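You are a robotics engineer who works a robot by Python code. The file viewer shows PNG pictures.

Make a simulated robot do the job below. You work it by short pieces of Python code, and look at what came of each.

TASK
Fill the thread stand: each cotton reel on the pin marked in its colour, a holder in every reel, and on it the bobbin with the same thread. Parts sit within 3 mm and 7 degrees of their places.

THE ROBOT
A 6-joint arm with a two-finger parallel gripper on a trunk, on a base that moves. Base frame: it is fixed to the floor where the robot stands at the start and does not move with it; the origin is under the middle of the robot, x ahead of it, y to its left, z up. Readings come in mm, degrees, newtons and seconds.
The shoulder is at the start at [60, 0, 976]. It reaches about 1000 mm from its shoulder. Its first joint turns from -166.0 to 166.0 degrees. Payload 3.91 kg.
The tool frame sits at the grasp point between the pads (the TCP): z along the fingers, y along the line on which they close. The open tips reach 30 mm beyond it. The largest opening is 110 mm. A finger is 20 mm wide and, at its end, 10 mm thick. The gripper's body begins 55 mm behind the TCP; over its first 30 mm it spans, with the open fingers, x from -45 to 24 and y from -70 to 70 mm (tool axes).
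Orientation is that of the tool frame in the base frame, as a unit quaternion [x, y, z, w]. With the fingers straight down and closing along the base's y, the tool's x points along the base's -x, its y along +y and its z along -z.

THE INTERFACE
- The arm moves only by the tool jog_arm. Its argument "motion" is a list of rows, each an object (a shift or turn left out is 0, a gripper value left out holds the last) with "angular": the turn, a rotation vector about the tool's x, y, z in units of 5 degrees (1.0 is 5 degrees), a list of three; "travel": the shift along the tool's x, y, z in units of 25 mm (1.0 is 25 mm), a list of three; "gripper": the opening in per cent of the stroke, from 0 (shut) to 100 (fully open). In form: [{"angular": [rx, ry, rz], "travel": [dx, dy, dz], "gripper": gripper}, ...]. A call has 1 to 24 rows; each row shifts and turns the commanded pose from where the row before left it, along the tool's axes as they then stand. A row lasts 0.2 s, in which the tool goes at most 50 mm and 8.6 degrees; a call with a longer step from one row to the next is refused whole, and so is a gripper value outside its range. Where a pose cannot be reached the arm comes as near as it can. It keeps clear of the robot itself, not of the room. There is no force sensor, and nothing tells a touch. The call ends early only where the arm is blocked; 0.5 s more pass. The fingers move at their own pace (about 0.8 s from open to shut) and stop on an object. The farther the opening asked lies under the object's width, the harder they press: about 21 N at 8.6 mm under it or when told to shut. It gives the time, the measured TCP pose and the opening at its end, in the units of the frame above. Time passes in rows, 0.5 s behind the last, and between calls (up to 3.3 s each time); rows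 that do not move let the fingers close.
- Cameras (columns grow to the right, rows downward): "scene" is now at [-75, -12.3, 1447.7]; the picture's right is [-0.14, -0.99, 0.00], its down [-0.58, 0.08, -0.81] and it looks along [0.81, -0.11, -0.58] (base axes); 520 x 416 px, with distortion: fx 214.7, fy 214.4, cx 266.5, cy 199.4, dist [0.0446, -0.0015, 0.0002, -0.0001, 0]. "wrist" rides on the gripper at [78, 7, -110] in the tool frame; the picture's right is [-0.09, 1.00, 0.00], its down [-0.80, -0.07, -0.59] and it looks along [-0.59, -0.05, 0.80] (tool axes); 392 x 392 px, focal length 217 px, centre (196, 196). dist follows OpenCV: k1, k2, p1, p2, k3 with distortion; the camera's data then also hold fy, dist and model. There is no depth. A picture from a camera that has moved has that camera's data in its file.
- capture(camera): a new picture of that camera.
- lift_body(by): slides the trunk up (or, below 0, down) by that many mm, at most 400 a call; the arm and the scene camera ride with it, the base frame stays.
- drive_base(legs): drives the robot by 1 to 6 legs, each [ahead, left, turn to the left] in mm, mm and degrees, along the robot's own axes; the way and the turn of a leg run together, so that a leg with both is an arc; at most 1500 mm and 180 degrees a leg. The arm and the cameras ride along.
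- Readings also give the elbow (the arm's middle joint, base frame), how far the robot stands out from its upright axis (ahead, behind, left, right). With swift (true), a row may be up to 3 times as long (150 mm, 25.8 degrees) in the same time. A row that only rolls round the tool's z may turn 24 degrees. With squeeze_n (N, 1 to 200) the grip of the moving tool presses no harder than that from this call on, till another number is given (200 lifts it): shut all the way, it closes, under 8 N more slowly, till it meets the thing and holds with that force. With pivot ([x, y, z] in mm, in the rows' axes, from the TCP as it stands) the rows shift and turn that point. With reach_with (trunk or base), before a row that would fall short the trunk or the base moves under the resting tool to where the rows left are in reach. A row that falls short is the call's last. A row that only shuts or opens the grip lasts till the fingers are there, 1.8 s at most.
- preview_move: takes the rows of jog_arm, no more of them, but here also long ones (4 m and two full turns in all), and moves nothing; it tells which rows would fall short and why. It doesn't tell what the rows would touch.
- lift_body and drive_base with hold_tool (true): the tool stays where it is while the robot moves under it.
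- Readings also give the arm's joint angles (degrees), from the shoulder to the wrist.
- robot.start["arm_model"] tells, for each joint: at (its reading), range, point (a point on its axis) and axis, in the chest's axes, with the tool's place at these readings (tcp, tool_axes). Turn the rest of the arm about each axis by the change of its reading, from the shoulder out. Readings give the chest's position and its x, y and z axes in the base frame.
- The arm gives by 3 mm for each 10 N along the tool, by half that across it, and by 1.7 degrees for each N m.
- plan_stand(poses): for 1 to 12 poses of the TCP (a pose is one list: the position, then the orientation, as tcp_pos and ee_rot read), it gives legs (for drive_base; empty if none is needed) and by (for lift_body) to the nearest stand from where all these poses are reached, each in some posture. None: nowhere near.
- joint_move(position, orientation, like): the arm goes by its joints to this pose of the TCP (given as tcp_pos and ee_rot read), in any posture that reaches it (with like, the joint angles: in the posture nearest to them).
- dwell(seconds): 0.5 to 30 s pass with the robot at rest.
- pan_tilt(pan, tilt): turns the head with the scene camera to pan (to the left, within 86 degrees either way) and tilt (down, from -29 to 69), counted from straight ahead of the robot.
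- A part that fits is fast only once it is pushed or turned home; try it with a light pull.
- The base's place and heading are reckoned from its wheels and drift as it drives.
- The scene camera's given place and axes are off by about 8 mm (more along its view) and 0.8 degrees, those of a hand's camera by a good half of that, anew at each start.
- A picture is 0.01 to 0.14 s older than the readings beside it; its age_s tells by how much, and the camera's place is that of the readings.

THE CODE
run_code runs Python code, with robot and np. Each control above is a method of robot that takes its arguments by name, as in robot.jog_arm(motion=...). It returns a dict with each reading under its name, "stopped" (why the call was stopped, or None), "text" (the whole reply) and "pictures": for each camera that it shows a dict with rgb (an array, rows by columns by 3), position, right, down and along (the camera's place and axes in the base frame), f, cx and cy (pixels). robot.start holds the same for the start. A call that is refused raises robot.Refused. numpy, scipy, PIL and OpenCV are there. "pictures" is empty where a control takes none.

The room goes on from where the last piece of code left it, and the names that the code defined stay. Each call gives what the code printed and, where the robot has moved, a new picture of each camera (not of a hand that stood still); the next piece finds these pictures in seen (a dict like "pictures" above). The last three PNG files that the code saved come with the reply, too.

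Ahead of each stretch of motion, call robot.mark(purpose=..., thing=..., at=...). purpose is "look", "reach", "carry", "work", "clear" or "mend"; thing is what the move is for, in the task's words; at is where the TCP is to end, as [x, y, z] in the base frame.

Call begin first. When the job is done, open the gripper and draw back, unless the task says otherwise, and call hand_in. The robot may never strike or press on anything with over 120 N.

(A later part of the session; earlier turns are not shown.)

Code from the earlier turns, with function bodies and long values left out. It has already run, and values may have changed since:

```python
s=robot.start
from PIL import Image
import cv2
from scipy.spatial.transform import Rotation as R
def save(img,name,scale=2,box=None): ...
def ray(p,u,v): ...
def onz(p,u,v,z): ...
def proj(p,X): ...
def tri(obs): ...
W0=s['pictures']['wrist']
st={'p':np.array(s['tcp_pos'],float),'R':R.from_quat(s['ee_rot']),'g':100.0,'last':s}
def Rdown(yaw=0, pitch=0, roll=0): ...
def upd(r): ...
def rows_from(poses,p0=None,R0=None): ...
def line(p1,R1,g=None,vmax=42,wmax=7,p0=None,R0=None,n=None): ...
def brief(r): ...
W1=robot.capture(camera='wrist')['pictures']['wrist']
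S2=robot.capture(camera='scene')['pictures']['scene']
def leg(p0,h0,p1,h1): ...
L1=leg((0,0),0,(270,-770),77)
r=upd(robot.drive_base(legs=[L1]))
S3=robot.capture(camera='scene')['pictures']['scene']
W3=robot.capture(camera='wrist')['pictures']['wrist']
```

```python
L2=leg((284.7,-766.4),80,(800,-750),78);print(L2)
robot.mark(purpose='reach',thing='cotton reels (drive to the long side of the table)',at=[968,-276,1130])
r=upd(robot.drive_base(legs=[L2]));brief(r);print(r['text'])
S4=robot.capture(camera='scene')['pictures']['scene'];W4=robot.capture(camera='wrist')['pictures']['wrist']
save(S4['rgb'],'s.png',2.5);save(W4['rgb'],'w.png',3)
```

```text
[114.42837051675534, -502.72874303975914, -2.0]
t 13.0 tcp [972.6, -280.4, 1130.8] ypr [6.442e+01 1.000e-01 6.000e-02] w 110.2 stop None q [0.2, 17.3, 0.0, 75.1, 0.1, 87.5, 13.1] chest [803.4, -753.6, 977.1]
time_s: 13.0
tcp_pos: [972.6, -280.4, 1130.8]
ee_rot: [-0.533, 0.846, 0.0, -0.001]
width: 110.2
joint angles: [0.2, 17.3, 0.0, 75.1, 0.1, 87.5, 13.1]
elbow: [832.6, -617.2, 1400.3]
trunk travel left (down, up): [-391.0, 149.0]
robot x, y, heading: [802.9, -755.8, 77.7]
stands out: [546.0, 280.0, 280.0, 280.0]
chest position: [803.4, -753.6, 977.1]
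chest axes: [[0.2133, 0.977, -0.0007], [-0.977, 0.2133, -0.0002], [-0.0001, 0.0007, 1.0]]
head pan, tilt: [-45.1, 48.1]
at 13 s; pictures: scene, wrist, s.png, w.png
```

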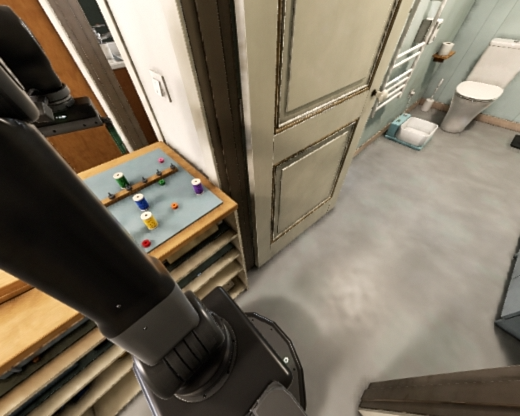

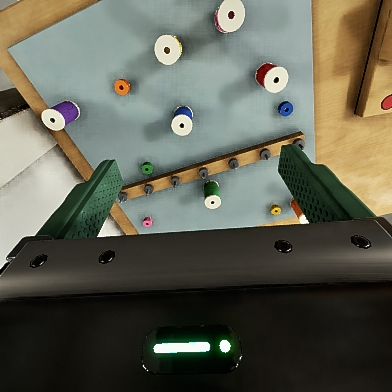

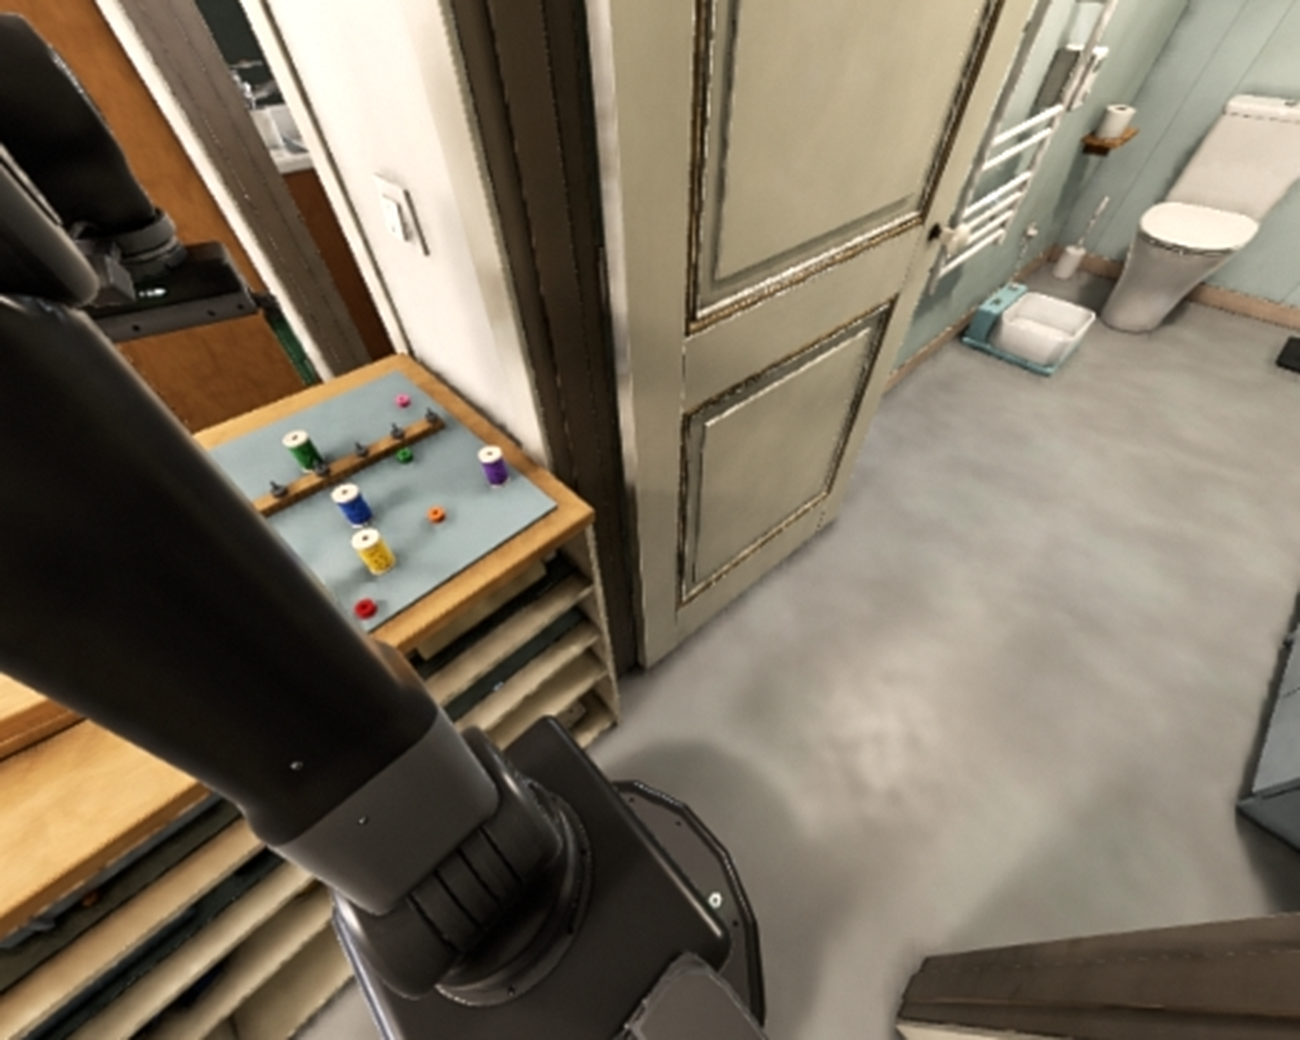

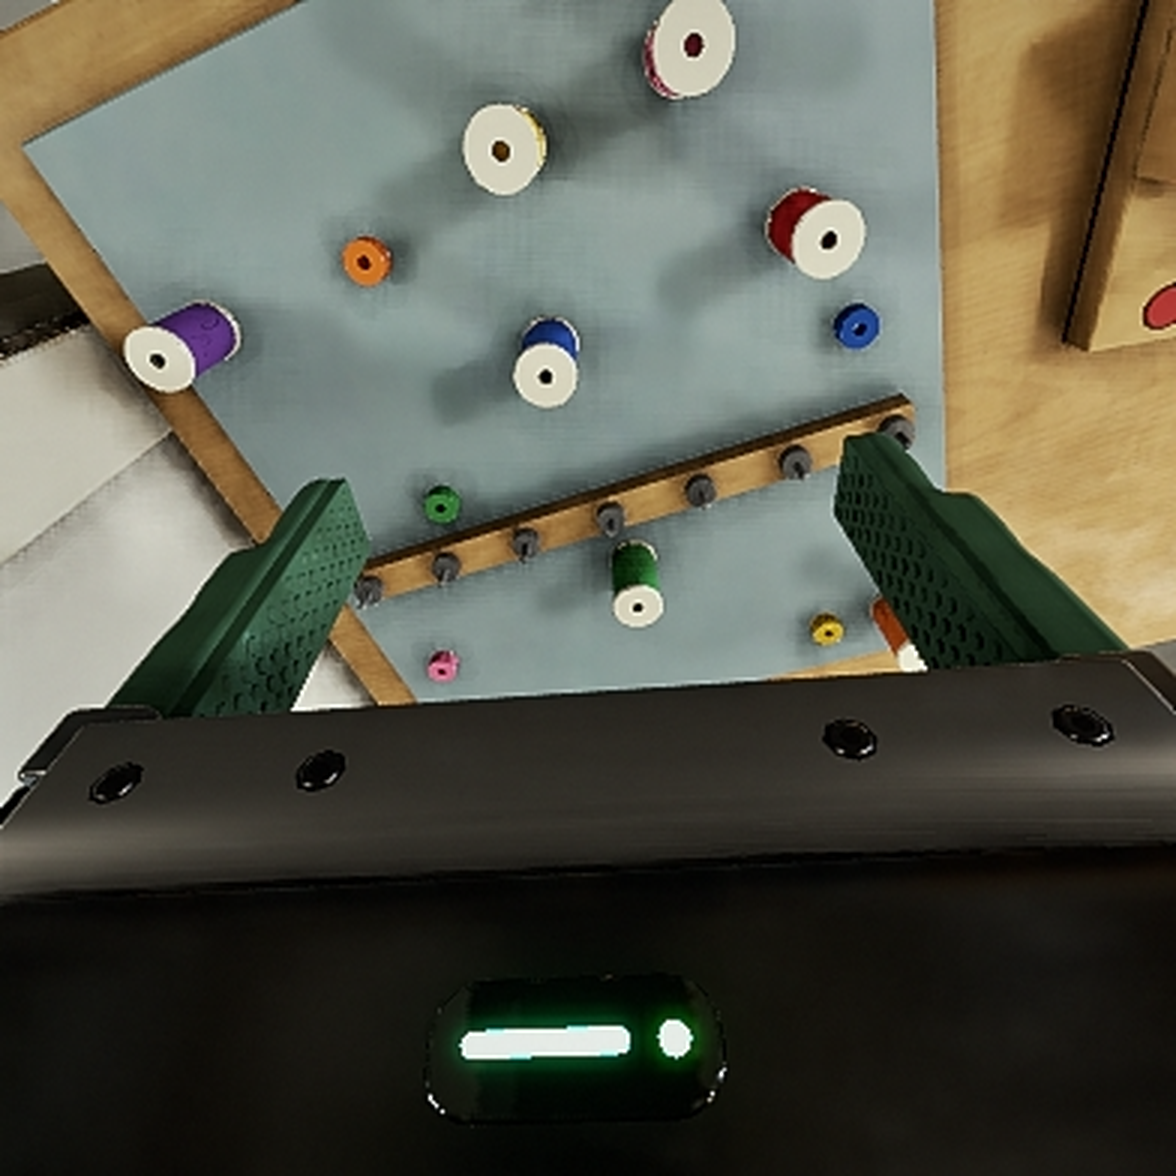

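```python
save(W4['rgb'],'w.png',8,(160,45,320,220))
save(S4['rgb'],'s.png',8,(90,135,250,265))
pairs=dict(yel=((167,50.2),(147,215)),blue=((181.8,125.3),(138.3,197)),green=((212.3,202.3),(118.3,175)),purple=((52.3,120),(196.5,181.5)),
 ob=((121,87.3),(174.5,205.3)),gb=((146.8,169),(161.7,181.5)),pb=((147.5,223.5),(161,159.5)))
for n,(w,sn) in pairs.items():
    print(n,tri([(W4,*w),(S4,*sn)]))
print('matcorner',tri([(W4,7.5,48.5),(S4,222.5,203)]))
print({k:v for k,v in W4.items() if k!='rgb'})
```

```text
yel (array([ 977.68855321, -355.58309326,  911.67708798]), [array([-4.4,  2.2]), array([-1.9,  1.4])])
blue (array([1013.25217295, -264.68202505,  906.04507768]), [array([-2.9,  1.4]), array([-1.4,  1. ])])
green (array([1047.55087412,  -99.2360506 ,  895.09536973]), [array([-2.2,  1.1]), array([-1.2,  0.9])])
purple (array([1170.47552908, -371.2022097 ,  909.22411768]), [array([-0.1,  0.1]), array([-0.,  0.])])
ob (array([1069.48489055, -352.80984672,  866.0712662 ]), [array([-1.6,  1. ]), array([-0.6,  0.7])])
gb (array([1128.81412938, -214.51102612,  859.41851971]), [array([-1. ,  0.8]), array([-0.4,  0.5])])
pb (array([1226.05807323,  -89.37523469,  849.38096295]), [array([-0.2,  0.2]), array([-0.1,  0.1])])
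matcorner (array([1174.65271263, -475.62576151,  857.41818324]), [array([ 0.7, -0.5]), array([ 0.2, -0.3])])
{'position': array([ 933.6, -348.8, 1240.1]), 'right': array([-0.8598,  0.5107,  0.0025]), 'down': array([0.4125, 0.6915, 0.593 ]), 'along': array([ 0.3011,  0.5109, -0.8051]), 'f': 217.3, 'cx': 196.0, 'cy': 196.0, 'age_s': 0.018}
at 13 s; pictures: w.png, s.png
```

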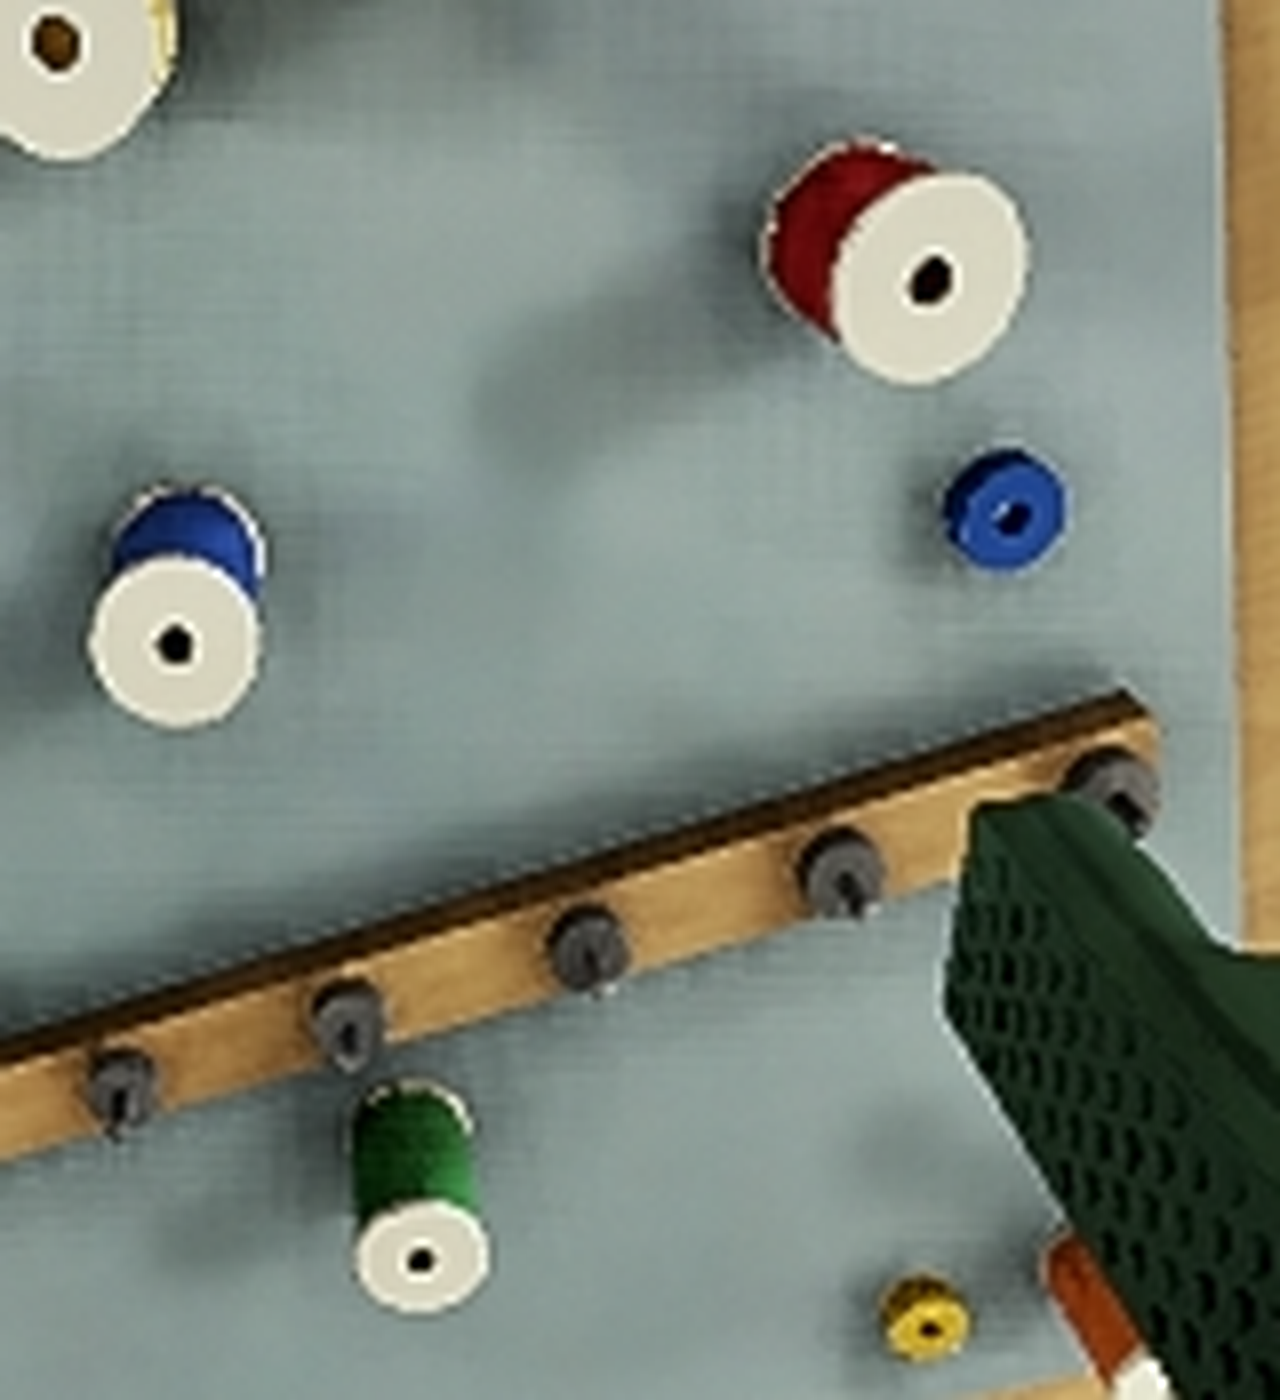

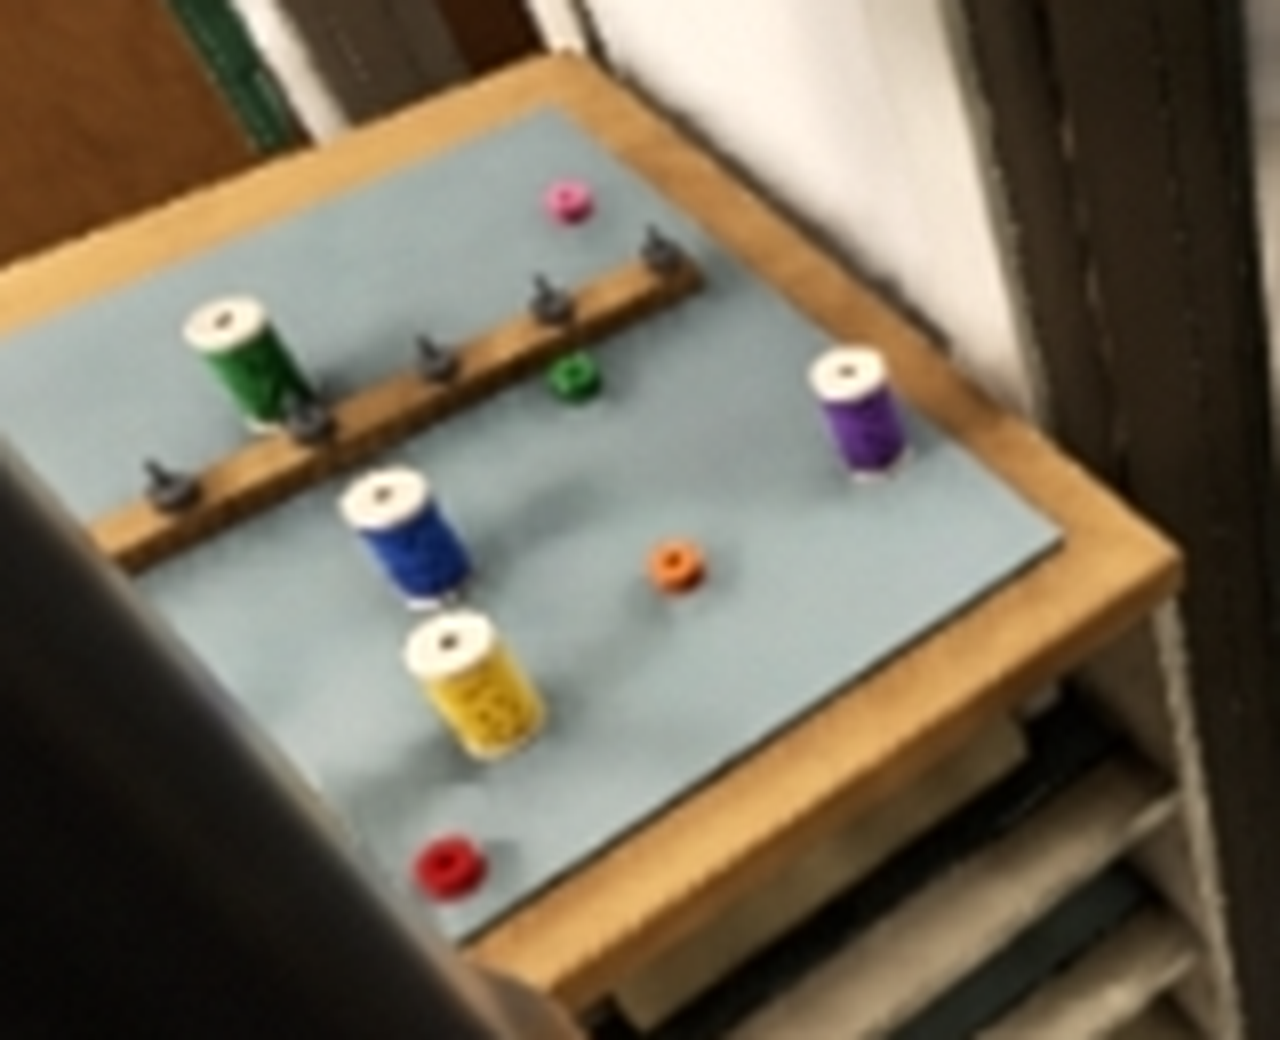

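```python
from scipy.optimize import least_squares
from scipy.ndimage import map_coordinates, gaussian_filter
def camR(p): return R.from_matrix(np.c_[p['right'],p['down'],p['along']])
# nominal mount
Ms=[];ts=[]
for p,q,t in [(W0,s['ee_rot'],s['tcp_pos']),(W1,[0.116,0.993,0.001,0.0],[499.2,-65.9,1131.4]),(W3,[-0.55,0.835,0.001,0.0],[436.8,-286.9,1129.9]),(W4,r['ee_rot'],r['tcp_pos'])]:
    Q=R.from_quat(q);Ms.append(Q.inv()*camR(p));ts.append(Q.inv().apply(p['position']-np.array(t)))
    print(np.degrees(Ms[-1].as_rotvec()).round(2),ts[-1].round(2))
M0=R.concatenate(Ms).mean();t0=np.mean(ts,0)
def toolpose(p):
    Q=camR(p)*M0.inv();return np.array(p['position'])-Q.apply(t0),Q
cal={'r':np.zeros(3),'t':np.zeros(3),'f':217.3}
def mkcam(tp,Q,rgb=None,c=None):
    c=c or cal
    C=(Q*M0*R.from_rotvec(c['r'])).as_matrix()
    return dict(position=tp+Q.apply(t0+c['t']),right=C[:,0],down=C[:,1],along=C[:,2],f=c['f'],cx=196.,cy=196.,rgb=rgb)
def toolcam(rgb=None): return mkcam(np.zeros(3),R.identity(),rgb)
def overlay(p,curves,name,box=None,scale=4,pts=[]):
    box=box or (0,0,p['rgb'].shape[1],p['rgb'].shape[0])
    im=np.array(Image.fromarray(p['rgb']).crop(box).resize(((box[2]-box[0])*scale,(box[3]-box[1])*scale),Image.BICUBIC))
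    for c in curves:
        uv=(proj(p,c)-box[:2])*scale-0.5
        cv2.polylines(im,[(uv*16).astype(np.int32)],False,(255,0,255),1,cv2.LINE_AA,4)
    for uv in pts:
        uv=(np.array(uv)-box[:2])*scale-0.5
        cv2.circle(im,tuple(int(round(x)) for x in uv),1,(0,255,255),-1)
    if name: Image.fromarray(im).save(name)
    return im
def circ(c,rad,n=48):
    a=np.linspace(0,2*np.pi,n+1);return np.c_[c[0]+rad*np.cos(a),c[1]+rad*np.sin(a),c[2]+0*a]
def fingers(w):
    return [np.array([[10,sg*w/2,-40],[10,sg*w/2,30],[-10,sg*w/2,30],[-10,sg*w/2,-40]]) for sg in(-1,1)]+[np.array([[10,sg*w/2,30],[10,sg*(w/2+10),30],[10,sg*(w/2+10),10]]) for sg in(-1,1)]
a=overlay(toolcam(W1['rgb']),fingers(110.2),None,(50,140,140,245),8);b=overlay(toolcam(W1['rgb']),fingers(110.2),None,(265,130,355,235),8)
Image.fromarray(np.hstack([a,b])).save('f.png')
for n,uv in dict(red=(276.3,80),pink=(231,15),yel=(167,50.2),blue=(181.8,125.3),green=(212.3,202.3),purple=(52.3,120)).items(): print(n,onz(W4,*uv,900).round(1))
print('reddot',onz(W4,388,102,858))
```

```text
[-27.5  -30.24  91.54] [  77.89    5.36 -110.1 ]
[-27.69 -30.16  91.46] [  79.97    4.51 -110.77]
[-27.57 -30.16  91.53] [  79.51    5.91 -111.18]
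[-27.66 -30.11  91.61] [  78.72    5.77 -109.16]
red [ 861.7 -248.5  900. ]
pink [ 886.2 -344.3  900. ]
yel [ 972.9 -354.8  900. ]
blue [1009.6 -262.8  900. ]
green [1040.9 -103.   900. ]
purple [1176.9 -371.8  900. ]
reddot [ 703.83968702 -109.67118397  858.        ]
at 13 s; pictures: f.png
```

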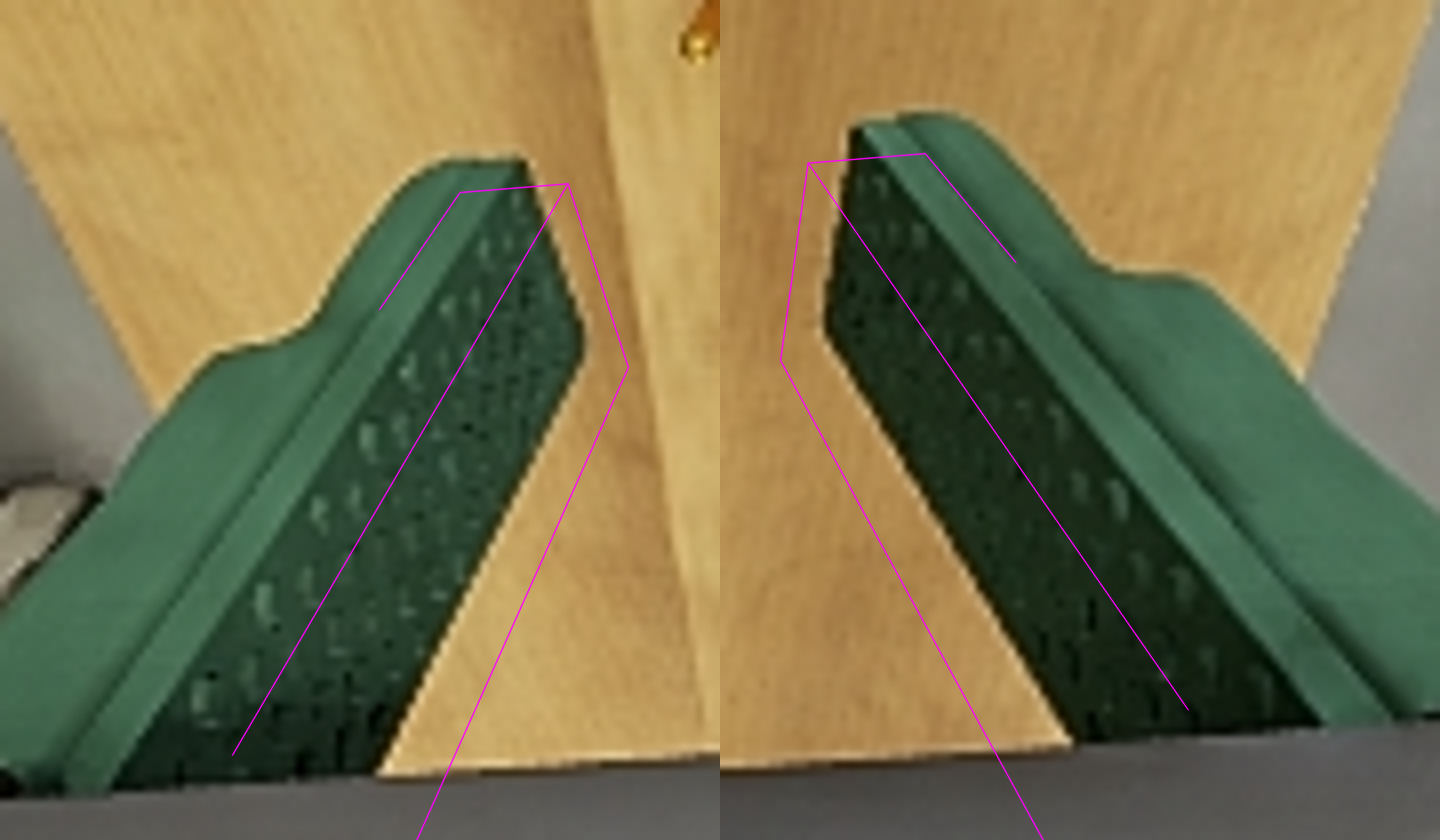

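```python
views=[]
def snap(name=None):
    rr=robot.capture(camera='wrist');p=rr['pictures']['wrist']
    tp,Q=toolpose(p)
    v=dict(raw=p,rgb=p['rgb'],tp=tp,Q=Q,w=st['last']['width'],tcp=np.array(st['last']['tcp_pos']),name=name,obs={},id=len(views),cmd=(st['cp'].copy(),st['cR']))
    views.append(v);return v
def cam(v): return mkcam(v['tp']+v.get('dp',0),v.get('dQ',R.identity())*v['Q'],v['rgb'])
tp,Q=toolpose(W4);st['cp']=tp.copy();st['cR']=Q
v0=snap('over mat')
def run(poses,**kw):
    rows=rows_from(poses,st['cp'],st['cR'])
    r=robot.jog_arm(motion=rows,**kw);upd(r)
    st['cp']=np.array(poses[-1][0],float);st['cR']=poses[-1][1]
    brief(r)
    extra=[l for l in r['text'].split('\n') if not any(l.startswith(k) for k in('time_s','tcp_pos','ee_rot','width','joint','elbow','trunk','robot x','stands','chest','head'))]
    if extra: print(extra)
    return r
def cline(p1,R1=None,g=None,**kw): return line(p1,R1 if R1 is not None else st['cR'],g,p0=st['cp'],R0=st['cR'],**kw)
def report(v):
    Q=v['Q']*R.from_quat([0,1,0,0]).inv()
    print('view',v['id'],'cam-tool',v['tp'].round(2),'cmd',v['cmd'][0].round(2),'ypr',Q.as_euler('ZYX',degrees=True).round(2))
np.set_printoptions(suppress=True,linewidth=160)
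robot.mark(purpose='reach',thing='red cotton reel',at=[862,-248,900])
run(cline([862,-248,985],Rdown(69),50))
v1=snap('over red');report(v0);report(v1)
save(v1['rgb'],'w.png',3)
```

```text
t 15.3 tcp [861.8, -248.4, 984.9] ypr [68.9   0.13 -0.19] w 54.6 stop None q [-14.9, 25.1, 0.0, 89.3, -0.1, 65.8, 23.7] chest [803.5, -753.4, 977.1]
view 0 cam-tool [ 972.28 -279.93 1129.64] cmd [ 972.28 -279.93 1129.64] ypr [64.38  0.1   0.15]
view 1 cam-tool [ 860.13 -246.82  986.65] cmd [ 862. -248.  985.] ypr [68.89  0.12 -0.13]
at 15 s; pictures: scene, wrist, w.png
```

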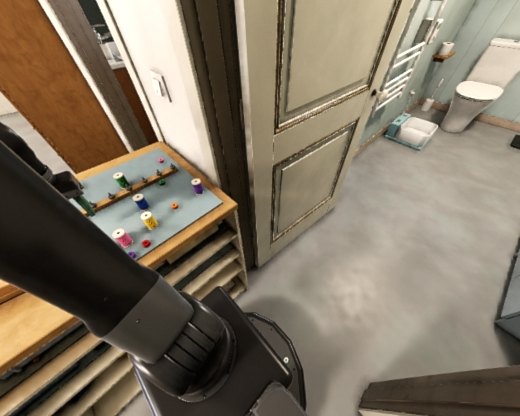

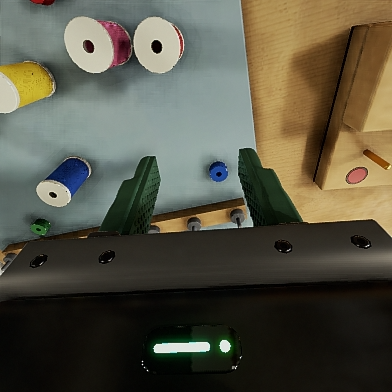

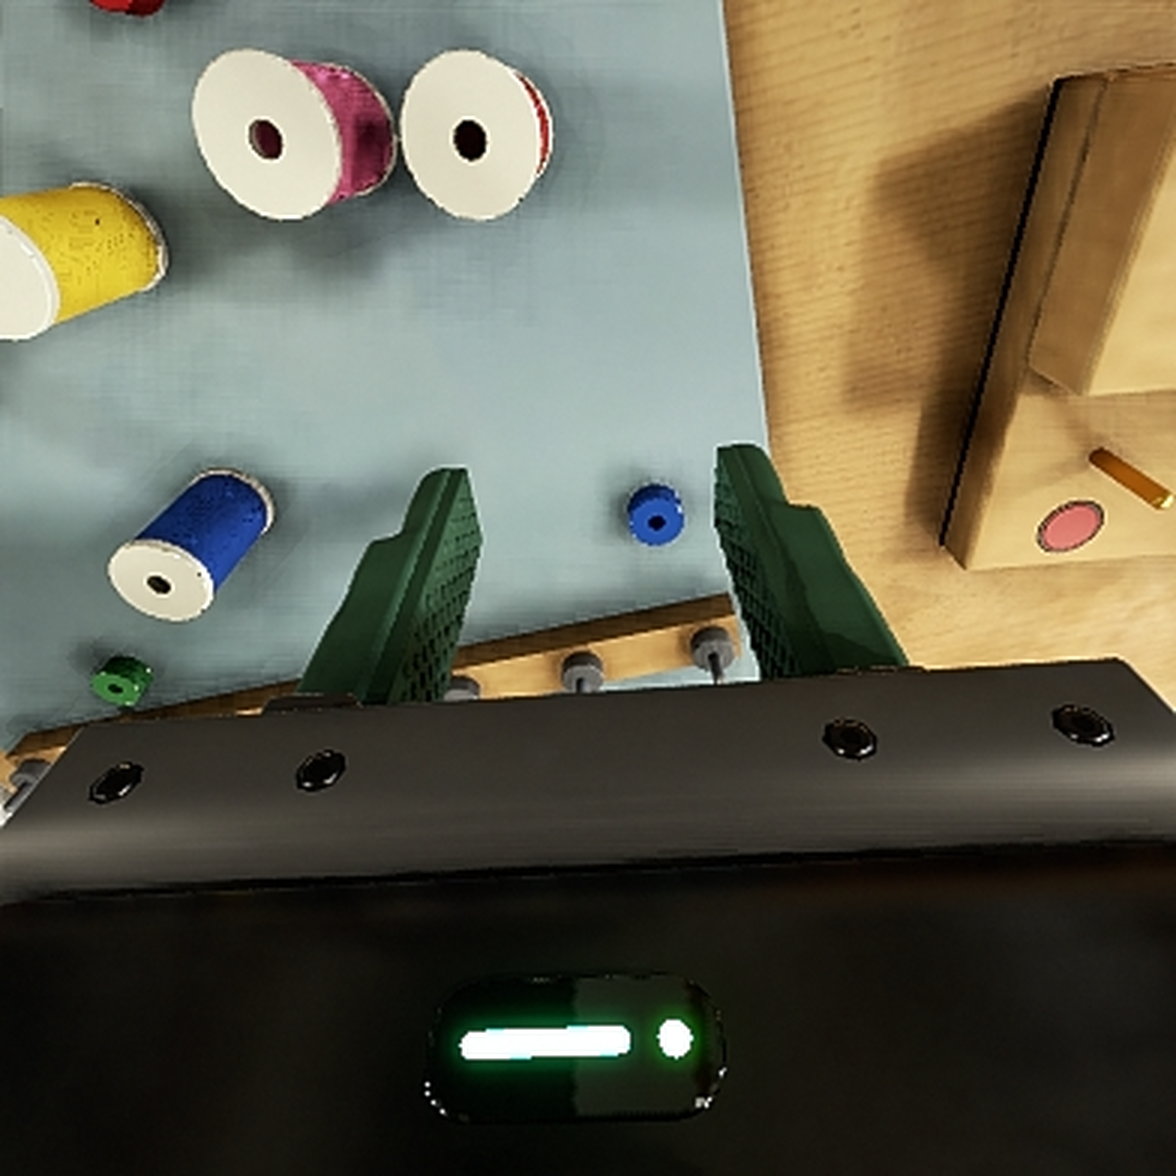

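```python
c0,c1=cam(v0),cam(v1)
pairs=dict(red=((276.3,80),(156.5,46.7)),pink=((231,15),(88.5,46.2)),blue=((181.8,125.3),(52.7,194.7)),bb=((286.5,109.5),(218.7,174.3)),gb=((146.8,169),(38.5,229.7)),dot=((388,102),(356.7,175.3)))
for n,(a,b) in pairs.items(): print(n,tri([(c0,*a),(c1,*b)]),onz(c0,*a,900).round(),onz(c1,*b,900).round())
save(v0['rgb'],'w0.png',2)
save(seen['scene']['rgb'],'s.png',6,(40,135,250,275))
print(np.abs(v0['rgb'].astype(int)-W4['rgb']).mean())
```

```text
red (array([ 862.34536928, -299.96024717,  996.94578306]), [array([ 13. , -36.5]), array([-12.4,  76.5])]) [ 862. -249.  900.] [ 856. -326.  900.]
pink (array([ 890.43811411, -344.31549402,  929.42562201]), [array([0. , 0.5]), array([-0.3, -0.7])]) [ 886. -344.  900.] [ 902. -348.  900.]
blue (array([1002.86392774, -269.95029817,  930.17643625]), [array([0.2, 0.3]), array([-0.3, -0.4])]) [1010. -263.  900.] [1035. -261.  900.]
bb (array([ 858.89216498, -197.30176134,  889.42104058]), [array([0.2, 0.2]), array([-0.2, -0.2])]) [ 861. -202.  900.] [ 857. -203.  900.]
gb (array([1111.92473204, -223.82147989,  887.35340337]), [array([0.3, 0.4]), array([-0.4, -0.5])]) [1106. -229.  900.] [1095. -229.  900.]
dot (array([ 723.11851967, -129.89276526,  890.62740524]), [array([ 0.3, -0. ]), array([-0.4, -0.1])]) [ 729. -136.  900.] [ 727. -138.  900.]
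6.12157043940025
at 15 s; pictures: w0.png, s.png
```

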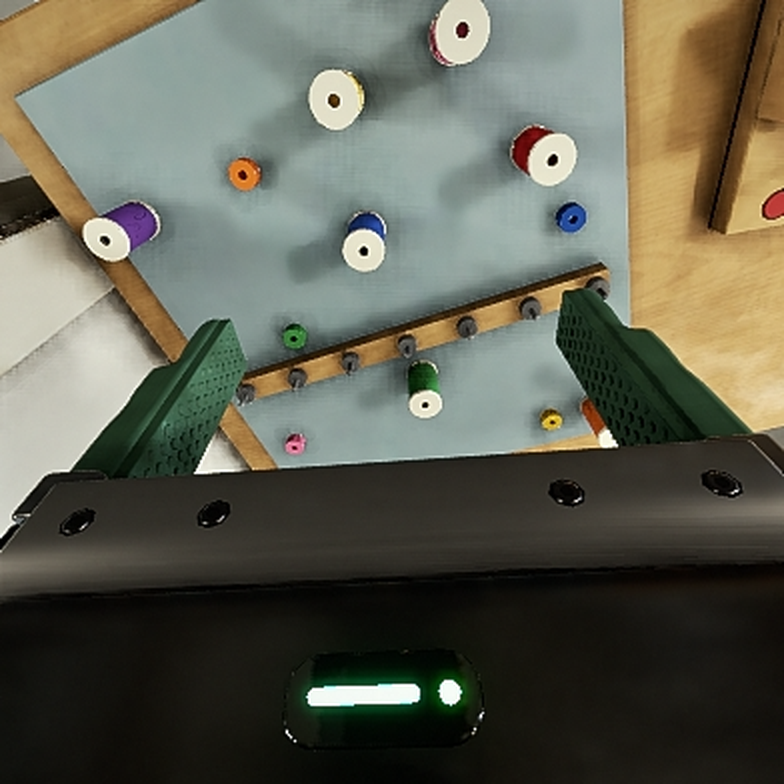

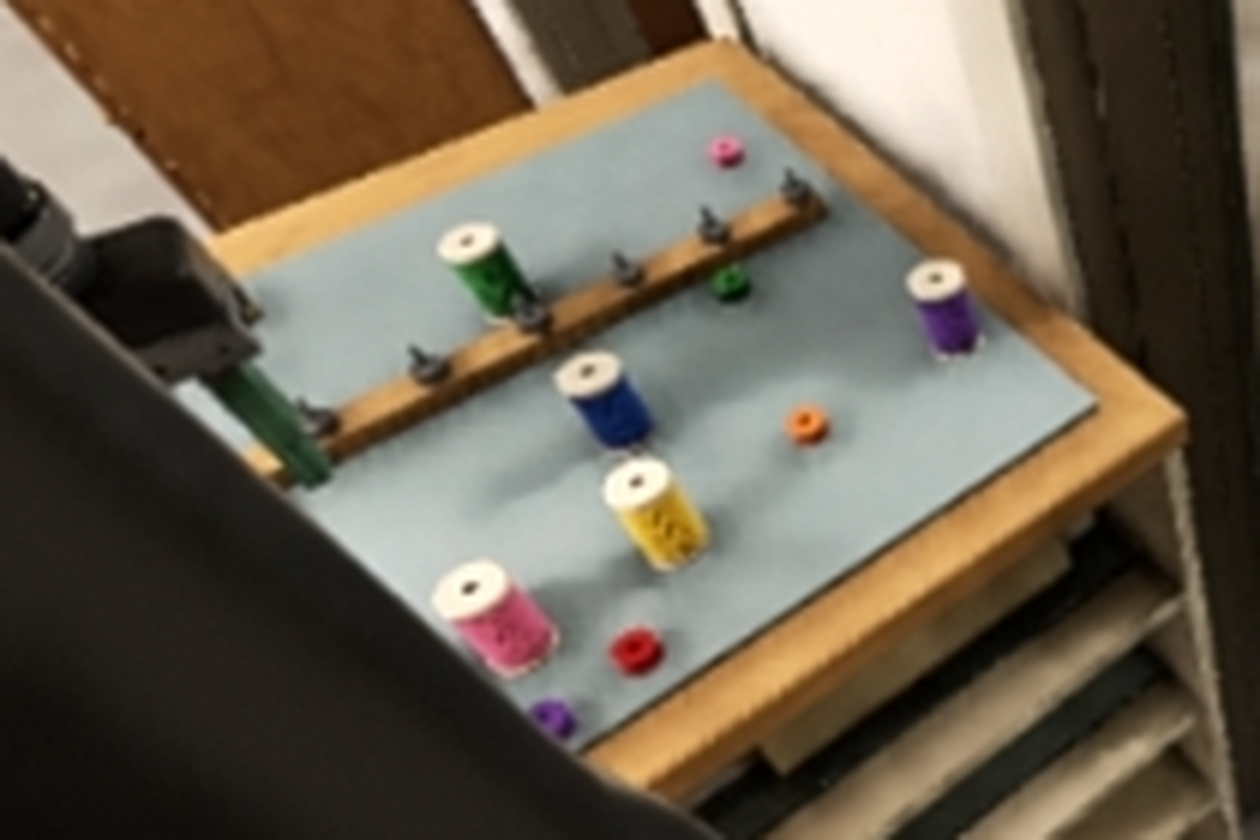

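```python
def samp(img,uv):
    return np.stack([map_coordinates(img[...,k],[uv[...,1]-0.5,uv[...,0]-0.5],order=3,mode='nearest') for k in range(img.shape[2])],-1)
def onzs(p,uv,z):
    d=((uv[:,0]-p['cx'])/p['f'])[:,None]*p['right']+((uv[:,1]-p['cy'])/p['f'])[:,None]*p['down']+p['along']
    return p['position']+d*((z-p['position'][2])/d[:,2])[:,None]
def fitcirc(p,c,rad,win=2.5,mode='col',angs=None,fixr=False,iters=3,minedge=6,n=72,sig=0.6):
    img=gaussian_filter(p['rgb'].astype(float),(sig,sig,0))
    if mode in('bright','dark'): img=img.min(2,keepdims=True) if mode=='bright' else img.mean(2,keepdims=True)
    c=np.array(c,float)
    a=np.linspace(0,2*np.pi,n,endpoint=False) if angs is None else np.radians(np.linspace(angs[0],angs[1],n))
    e=np.c_[np.cos(a),np.sin(a),0*a];tg=np.c_[-np.sin(a),np.cos(a),0*a]
    for it in range(iters):
        uv=proj(p,c+rad*e);t=proj(p,c+rad*e+0.1*tg)-uv;t/=np.linalg.norm(t,axis=1)[:,None]
        nn=np.c_[t[:,1],-t[:,0]];nn*=np.sign(((proj(p,c+(rad+.1)*e)-uv)*nn).sum(1))[:,None]
        w=win if it==0 else min(win,1.3);ss=np.arange(-w,w+1e-6,0.1)
        pp=uv[:,None]+ss[None,:,None]*nn[:,None]
        g=samp(img,pp+0.4*nn[:,None])-samp(img,pp-0.4*nn[:,None])
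        g=np.linalg.norm(g,axis=2) if mode=='col' else (-g[...,0] if mode=='bright' else g[...,0])
        k=g.argmax(1);ok=(k>0)&(k<len(ss)-1)&(g.max(1)>minedge)&(uv.min(1)>3)&(uv.max(1)<389)
        if ok.sum()<10: return None
        E=(uv+ss[k][:,None]*nn)[ok];X=onzs(p,E,c[2])[:,:2]
        mpp=np.dot(c-p['position'],p['along'])/p['f']
        f=lambda x:(np.linalg.norm(X-x[:2],axis=1)-(rad if fixr else x[2]))/mpp
        o=least_squares(f,[c[0],c[1],rad],loss='cauchy',f_scale=0.25)
        c[:2]=o.x[:2];rad=rad if fixr else o.x[2]
    res=f(o.x);inl=np.abs(res)<0.5
    return dict(c=c,r=rad,uv=proj(p,c)[0],E=E,rms=res[inl].std(),frac=inl.sum()/n,rr=rad/(p['position'][2]-c[2]))
def show(v,fits,name='w.png',box=None,scale=3,extra=[]):
    return overlay(cam(v),[circ(f['c'],f['r']) for f in fits if f]+extra,name,box,scale)
G0=dict(R_red0=(276.3,80),R_pink=(231,15),R_yellow=(167,50.2),R_blue=(181.8,125.3),R_green=(212.3,202.3),R_purple=(52.3,120),
 B_blue=(286.5,109.5),B_green=(146.8,169),B_orange=(121,87.3),B_pink=(147.5,223.5),B_yellow=(276.3,211))
G1=dict(R_red=(156.5,46.7),R_pink=(88.5,46.2),R_blue=(52.7,194.7),B_blue=(218.7,174.3),B_green=(38.5,229.7))
for v,G in((v0,G0),(v1,G1)):
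    p=cam(v);F=[]
    for n,uv in G.items():
        z,rad,mode=(930,14.5,'bright') if n[0]=='R' else (888,9.5,'col')
        f=fitcirc(p,onz(p,*uv,z),rad,mode=mode);h=fitcirc(p,onz(p,*uv,z),3,mode='dark',win=1.5)
        F+=[f,h]
        print(n,f['c'].round(2),round(f['r'],2),round(f['rms'],2),round(f['frac'],2),'| hole',(h['c'].round(2),round(h['r'],2),round(h['frac'],2)) if h else None)
    show(v,F,'w%d.png'%v['id'],(0,0,392,250),4)
```

```text
R_red0 [ 868.34 -257.31  930.  ] 15.1 0.21 0.97 | hole (array([ 868.03, -257.04,  930.  ]), np.float64(3.22), np.float64(1.0))
R_pink [ 890.2  -344.37  930.  ] 14.93 0.19 0.71 | hole (array([ 890.25, -344.48,  930.  ]), np.float64(3.41), np.float64(1.0))
R_yellow [ 969.28 -353.97  930.  ] 14.91 0.16 0.88 | hole (array([ 969.56, -354.05,  930.  ]), np.float64(3.48), np.float64(1.0))
R_blue [1002.79 -270.04  930.  ] 15.17 0.17 1.0 | hole (array([1003.03, -269.71,  930.  ]), np.float64(3.12), np.float64(1.0))
R_green [1030.42 -124.2   930.  ] 15.33 0.24 0.96 | hole (array([1031.31, -123.79,  930.  ]), np.float64(3.02), np.float64(1.0))
R_purple [1154.16 -368.98  930.  ] 15.55 0.27 0.88 | hole (array([1155.43, -369.32,  930.  ]), np.float64(3.25), np.float64(1.0))
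B_blue [ 858.74 -196.47  888.  ] 9.99 0.17 0.93 | hole (array([ 858.36, -195.93,  888.  ]), np.float64(2.82), np.float64(1.0))
B_green [1111.58 -223.61  888.  ] 9.94 0.17 0.88 | hole (array([1112.24, -224.08,  888.  ]), np.float64(2.92), np.float64(1.0))
B_orange [1058.45 -351.62  888.  ] 10.03 0.14 0.86 | hole (array([1058.56, -351.79,  888.  ]), np.float64(3.01), np.float64(1.0))
B_pink [1197.3 -114.7  888. ] 9.83 0.19 0.79 | hole (array([1197.68, -114.43,  888.  ]), np.float64(2.87), np.float64(1.0))
B_yellow [939.51  -3.58 888.  ] 9.95 0.17 0.97 | hole (array([939.15,  -3.61, 888.  ]), np.float64(2.82), np.float64(1.0))
R_red [ 851.44 -324.33  930.  ] 14.77 0.2 0.96 | hole (array([ 851.68, -324.45,  930.  ]), np.float64(3.47), np.float64(1.0))
R_pink [ 889.86 -343.34  930.  ] 15.0 0.26 0.85 | hole (array([ 890.48, -343.66,  930.  ]), np.float64(3.48), np.float64(1.0))
R_blue [1002.78 -269.05  930.  ] 14.81 0.18 0.67 | hole (array([1003.14, -269.08,  930.  ]), np.float64(3.41), np.float64(1.0))
B_blue [ 858.77 -196.03  888.  ] 10.01 0.16 0.78 | hole (array([ 858.79, -195.99,  888.  ]), np.float64(2.96), np.float64(1.0))
B_green [1111.23 -222.9   888.  ] 10.05 0.24 0.82 | hole (array([1111.3, -223.3,  888. ]), np.float64(2.9), np.float64(1.0))
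at 15 s; pictures: w0.png, w1.png
```

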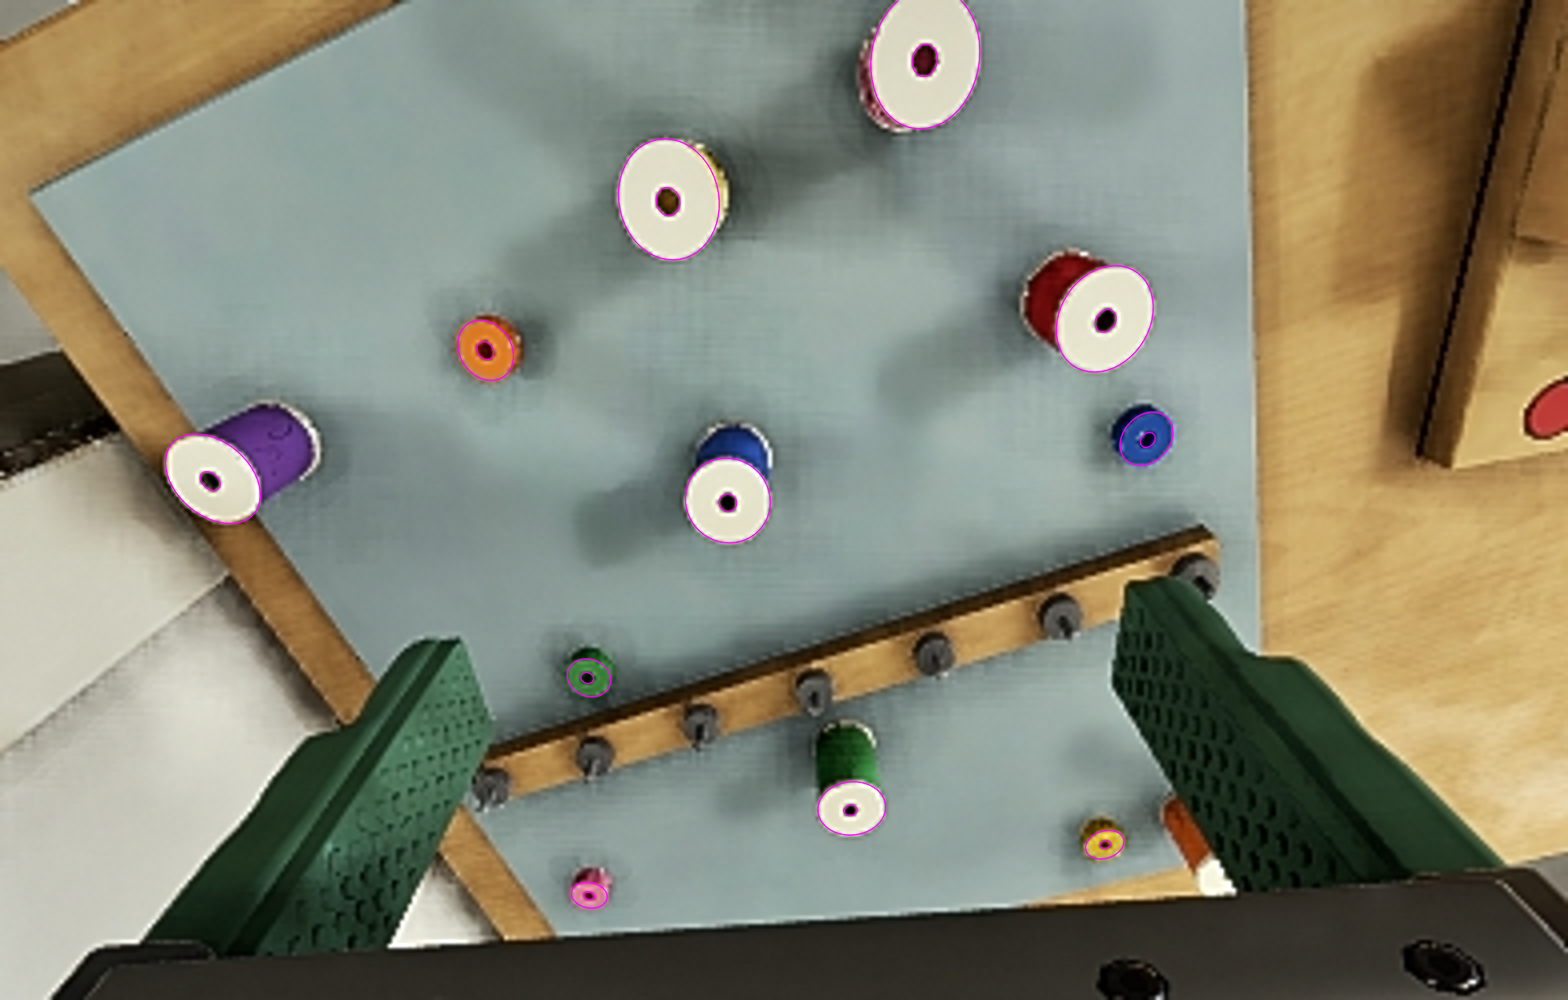

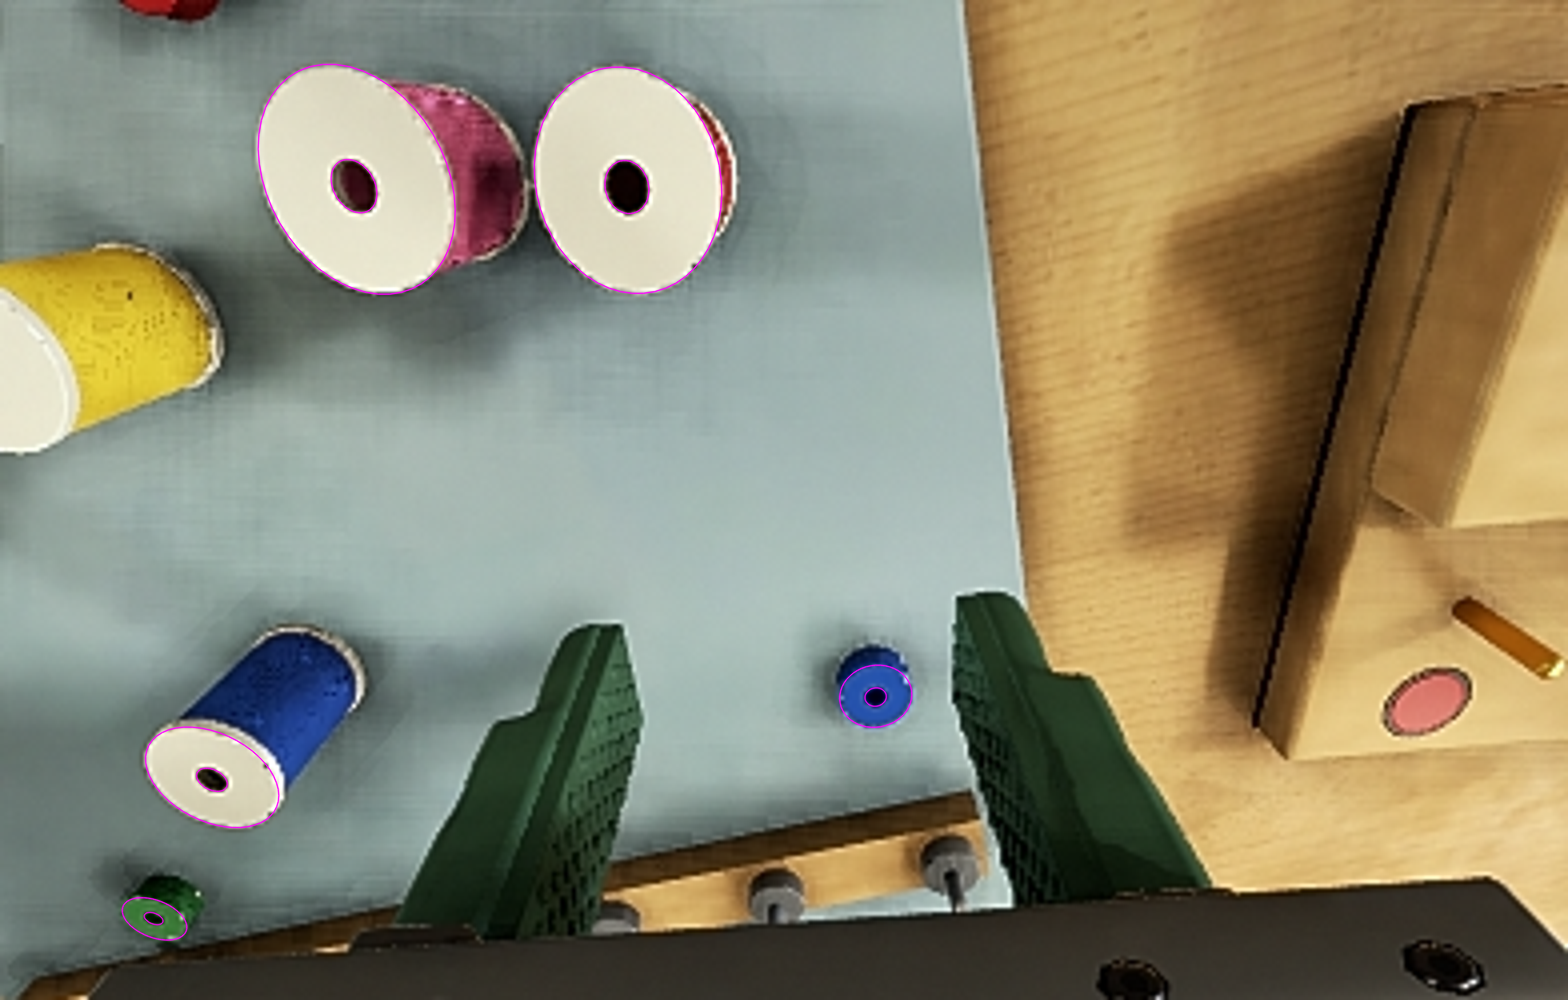

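```python
def zoom(rgb,box,scale,grid=True):
    im=np.array(Image.fromarray(rgb).crop(box).resize(((box[2]-box[0])*scale,(box[3]-box[1])*scale),Image.BICUBIC))
    if grid:
        for x in range(box[0]+(-box[0])%5,box[2],5):
            cv2.line(im,((x-box[0])*scale,0),((x-box[0])*scale,8),(255,255,255),1);cv2.putText(im,str(x),((x-box[0])*scale-12,20),0,0.4,(255,255,255),1)
        for y in range(box[1]+(-box[1])%5,box[3],5):
            cv2.line(im,(0,(y-box[1])*scale),(8,(y-box[1])*scale),(255,255,255),1);cv2.putText(im,str(y),(10,(y-box[1])*scale+4),0,0.4,(255,255,255),1)
    return im
Image.fromarray(np.hstack([zoom(W1['rgb'],(95,150,135,200),16),zoom(W1['rgb'],(268,135,308,185),16)])).save('f.png')
Image.fromarray(np.hstack([zoom(v1['rgb'],(135,150,175,200),16),zoom(v1['rgb'],(228,140,268,190),16)])).save('f2.png')
```

```text
at 15 s; pictures: f.png, f2.png
```

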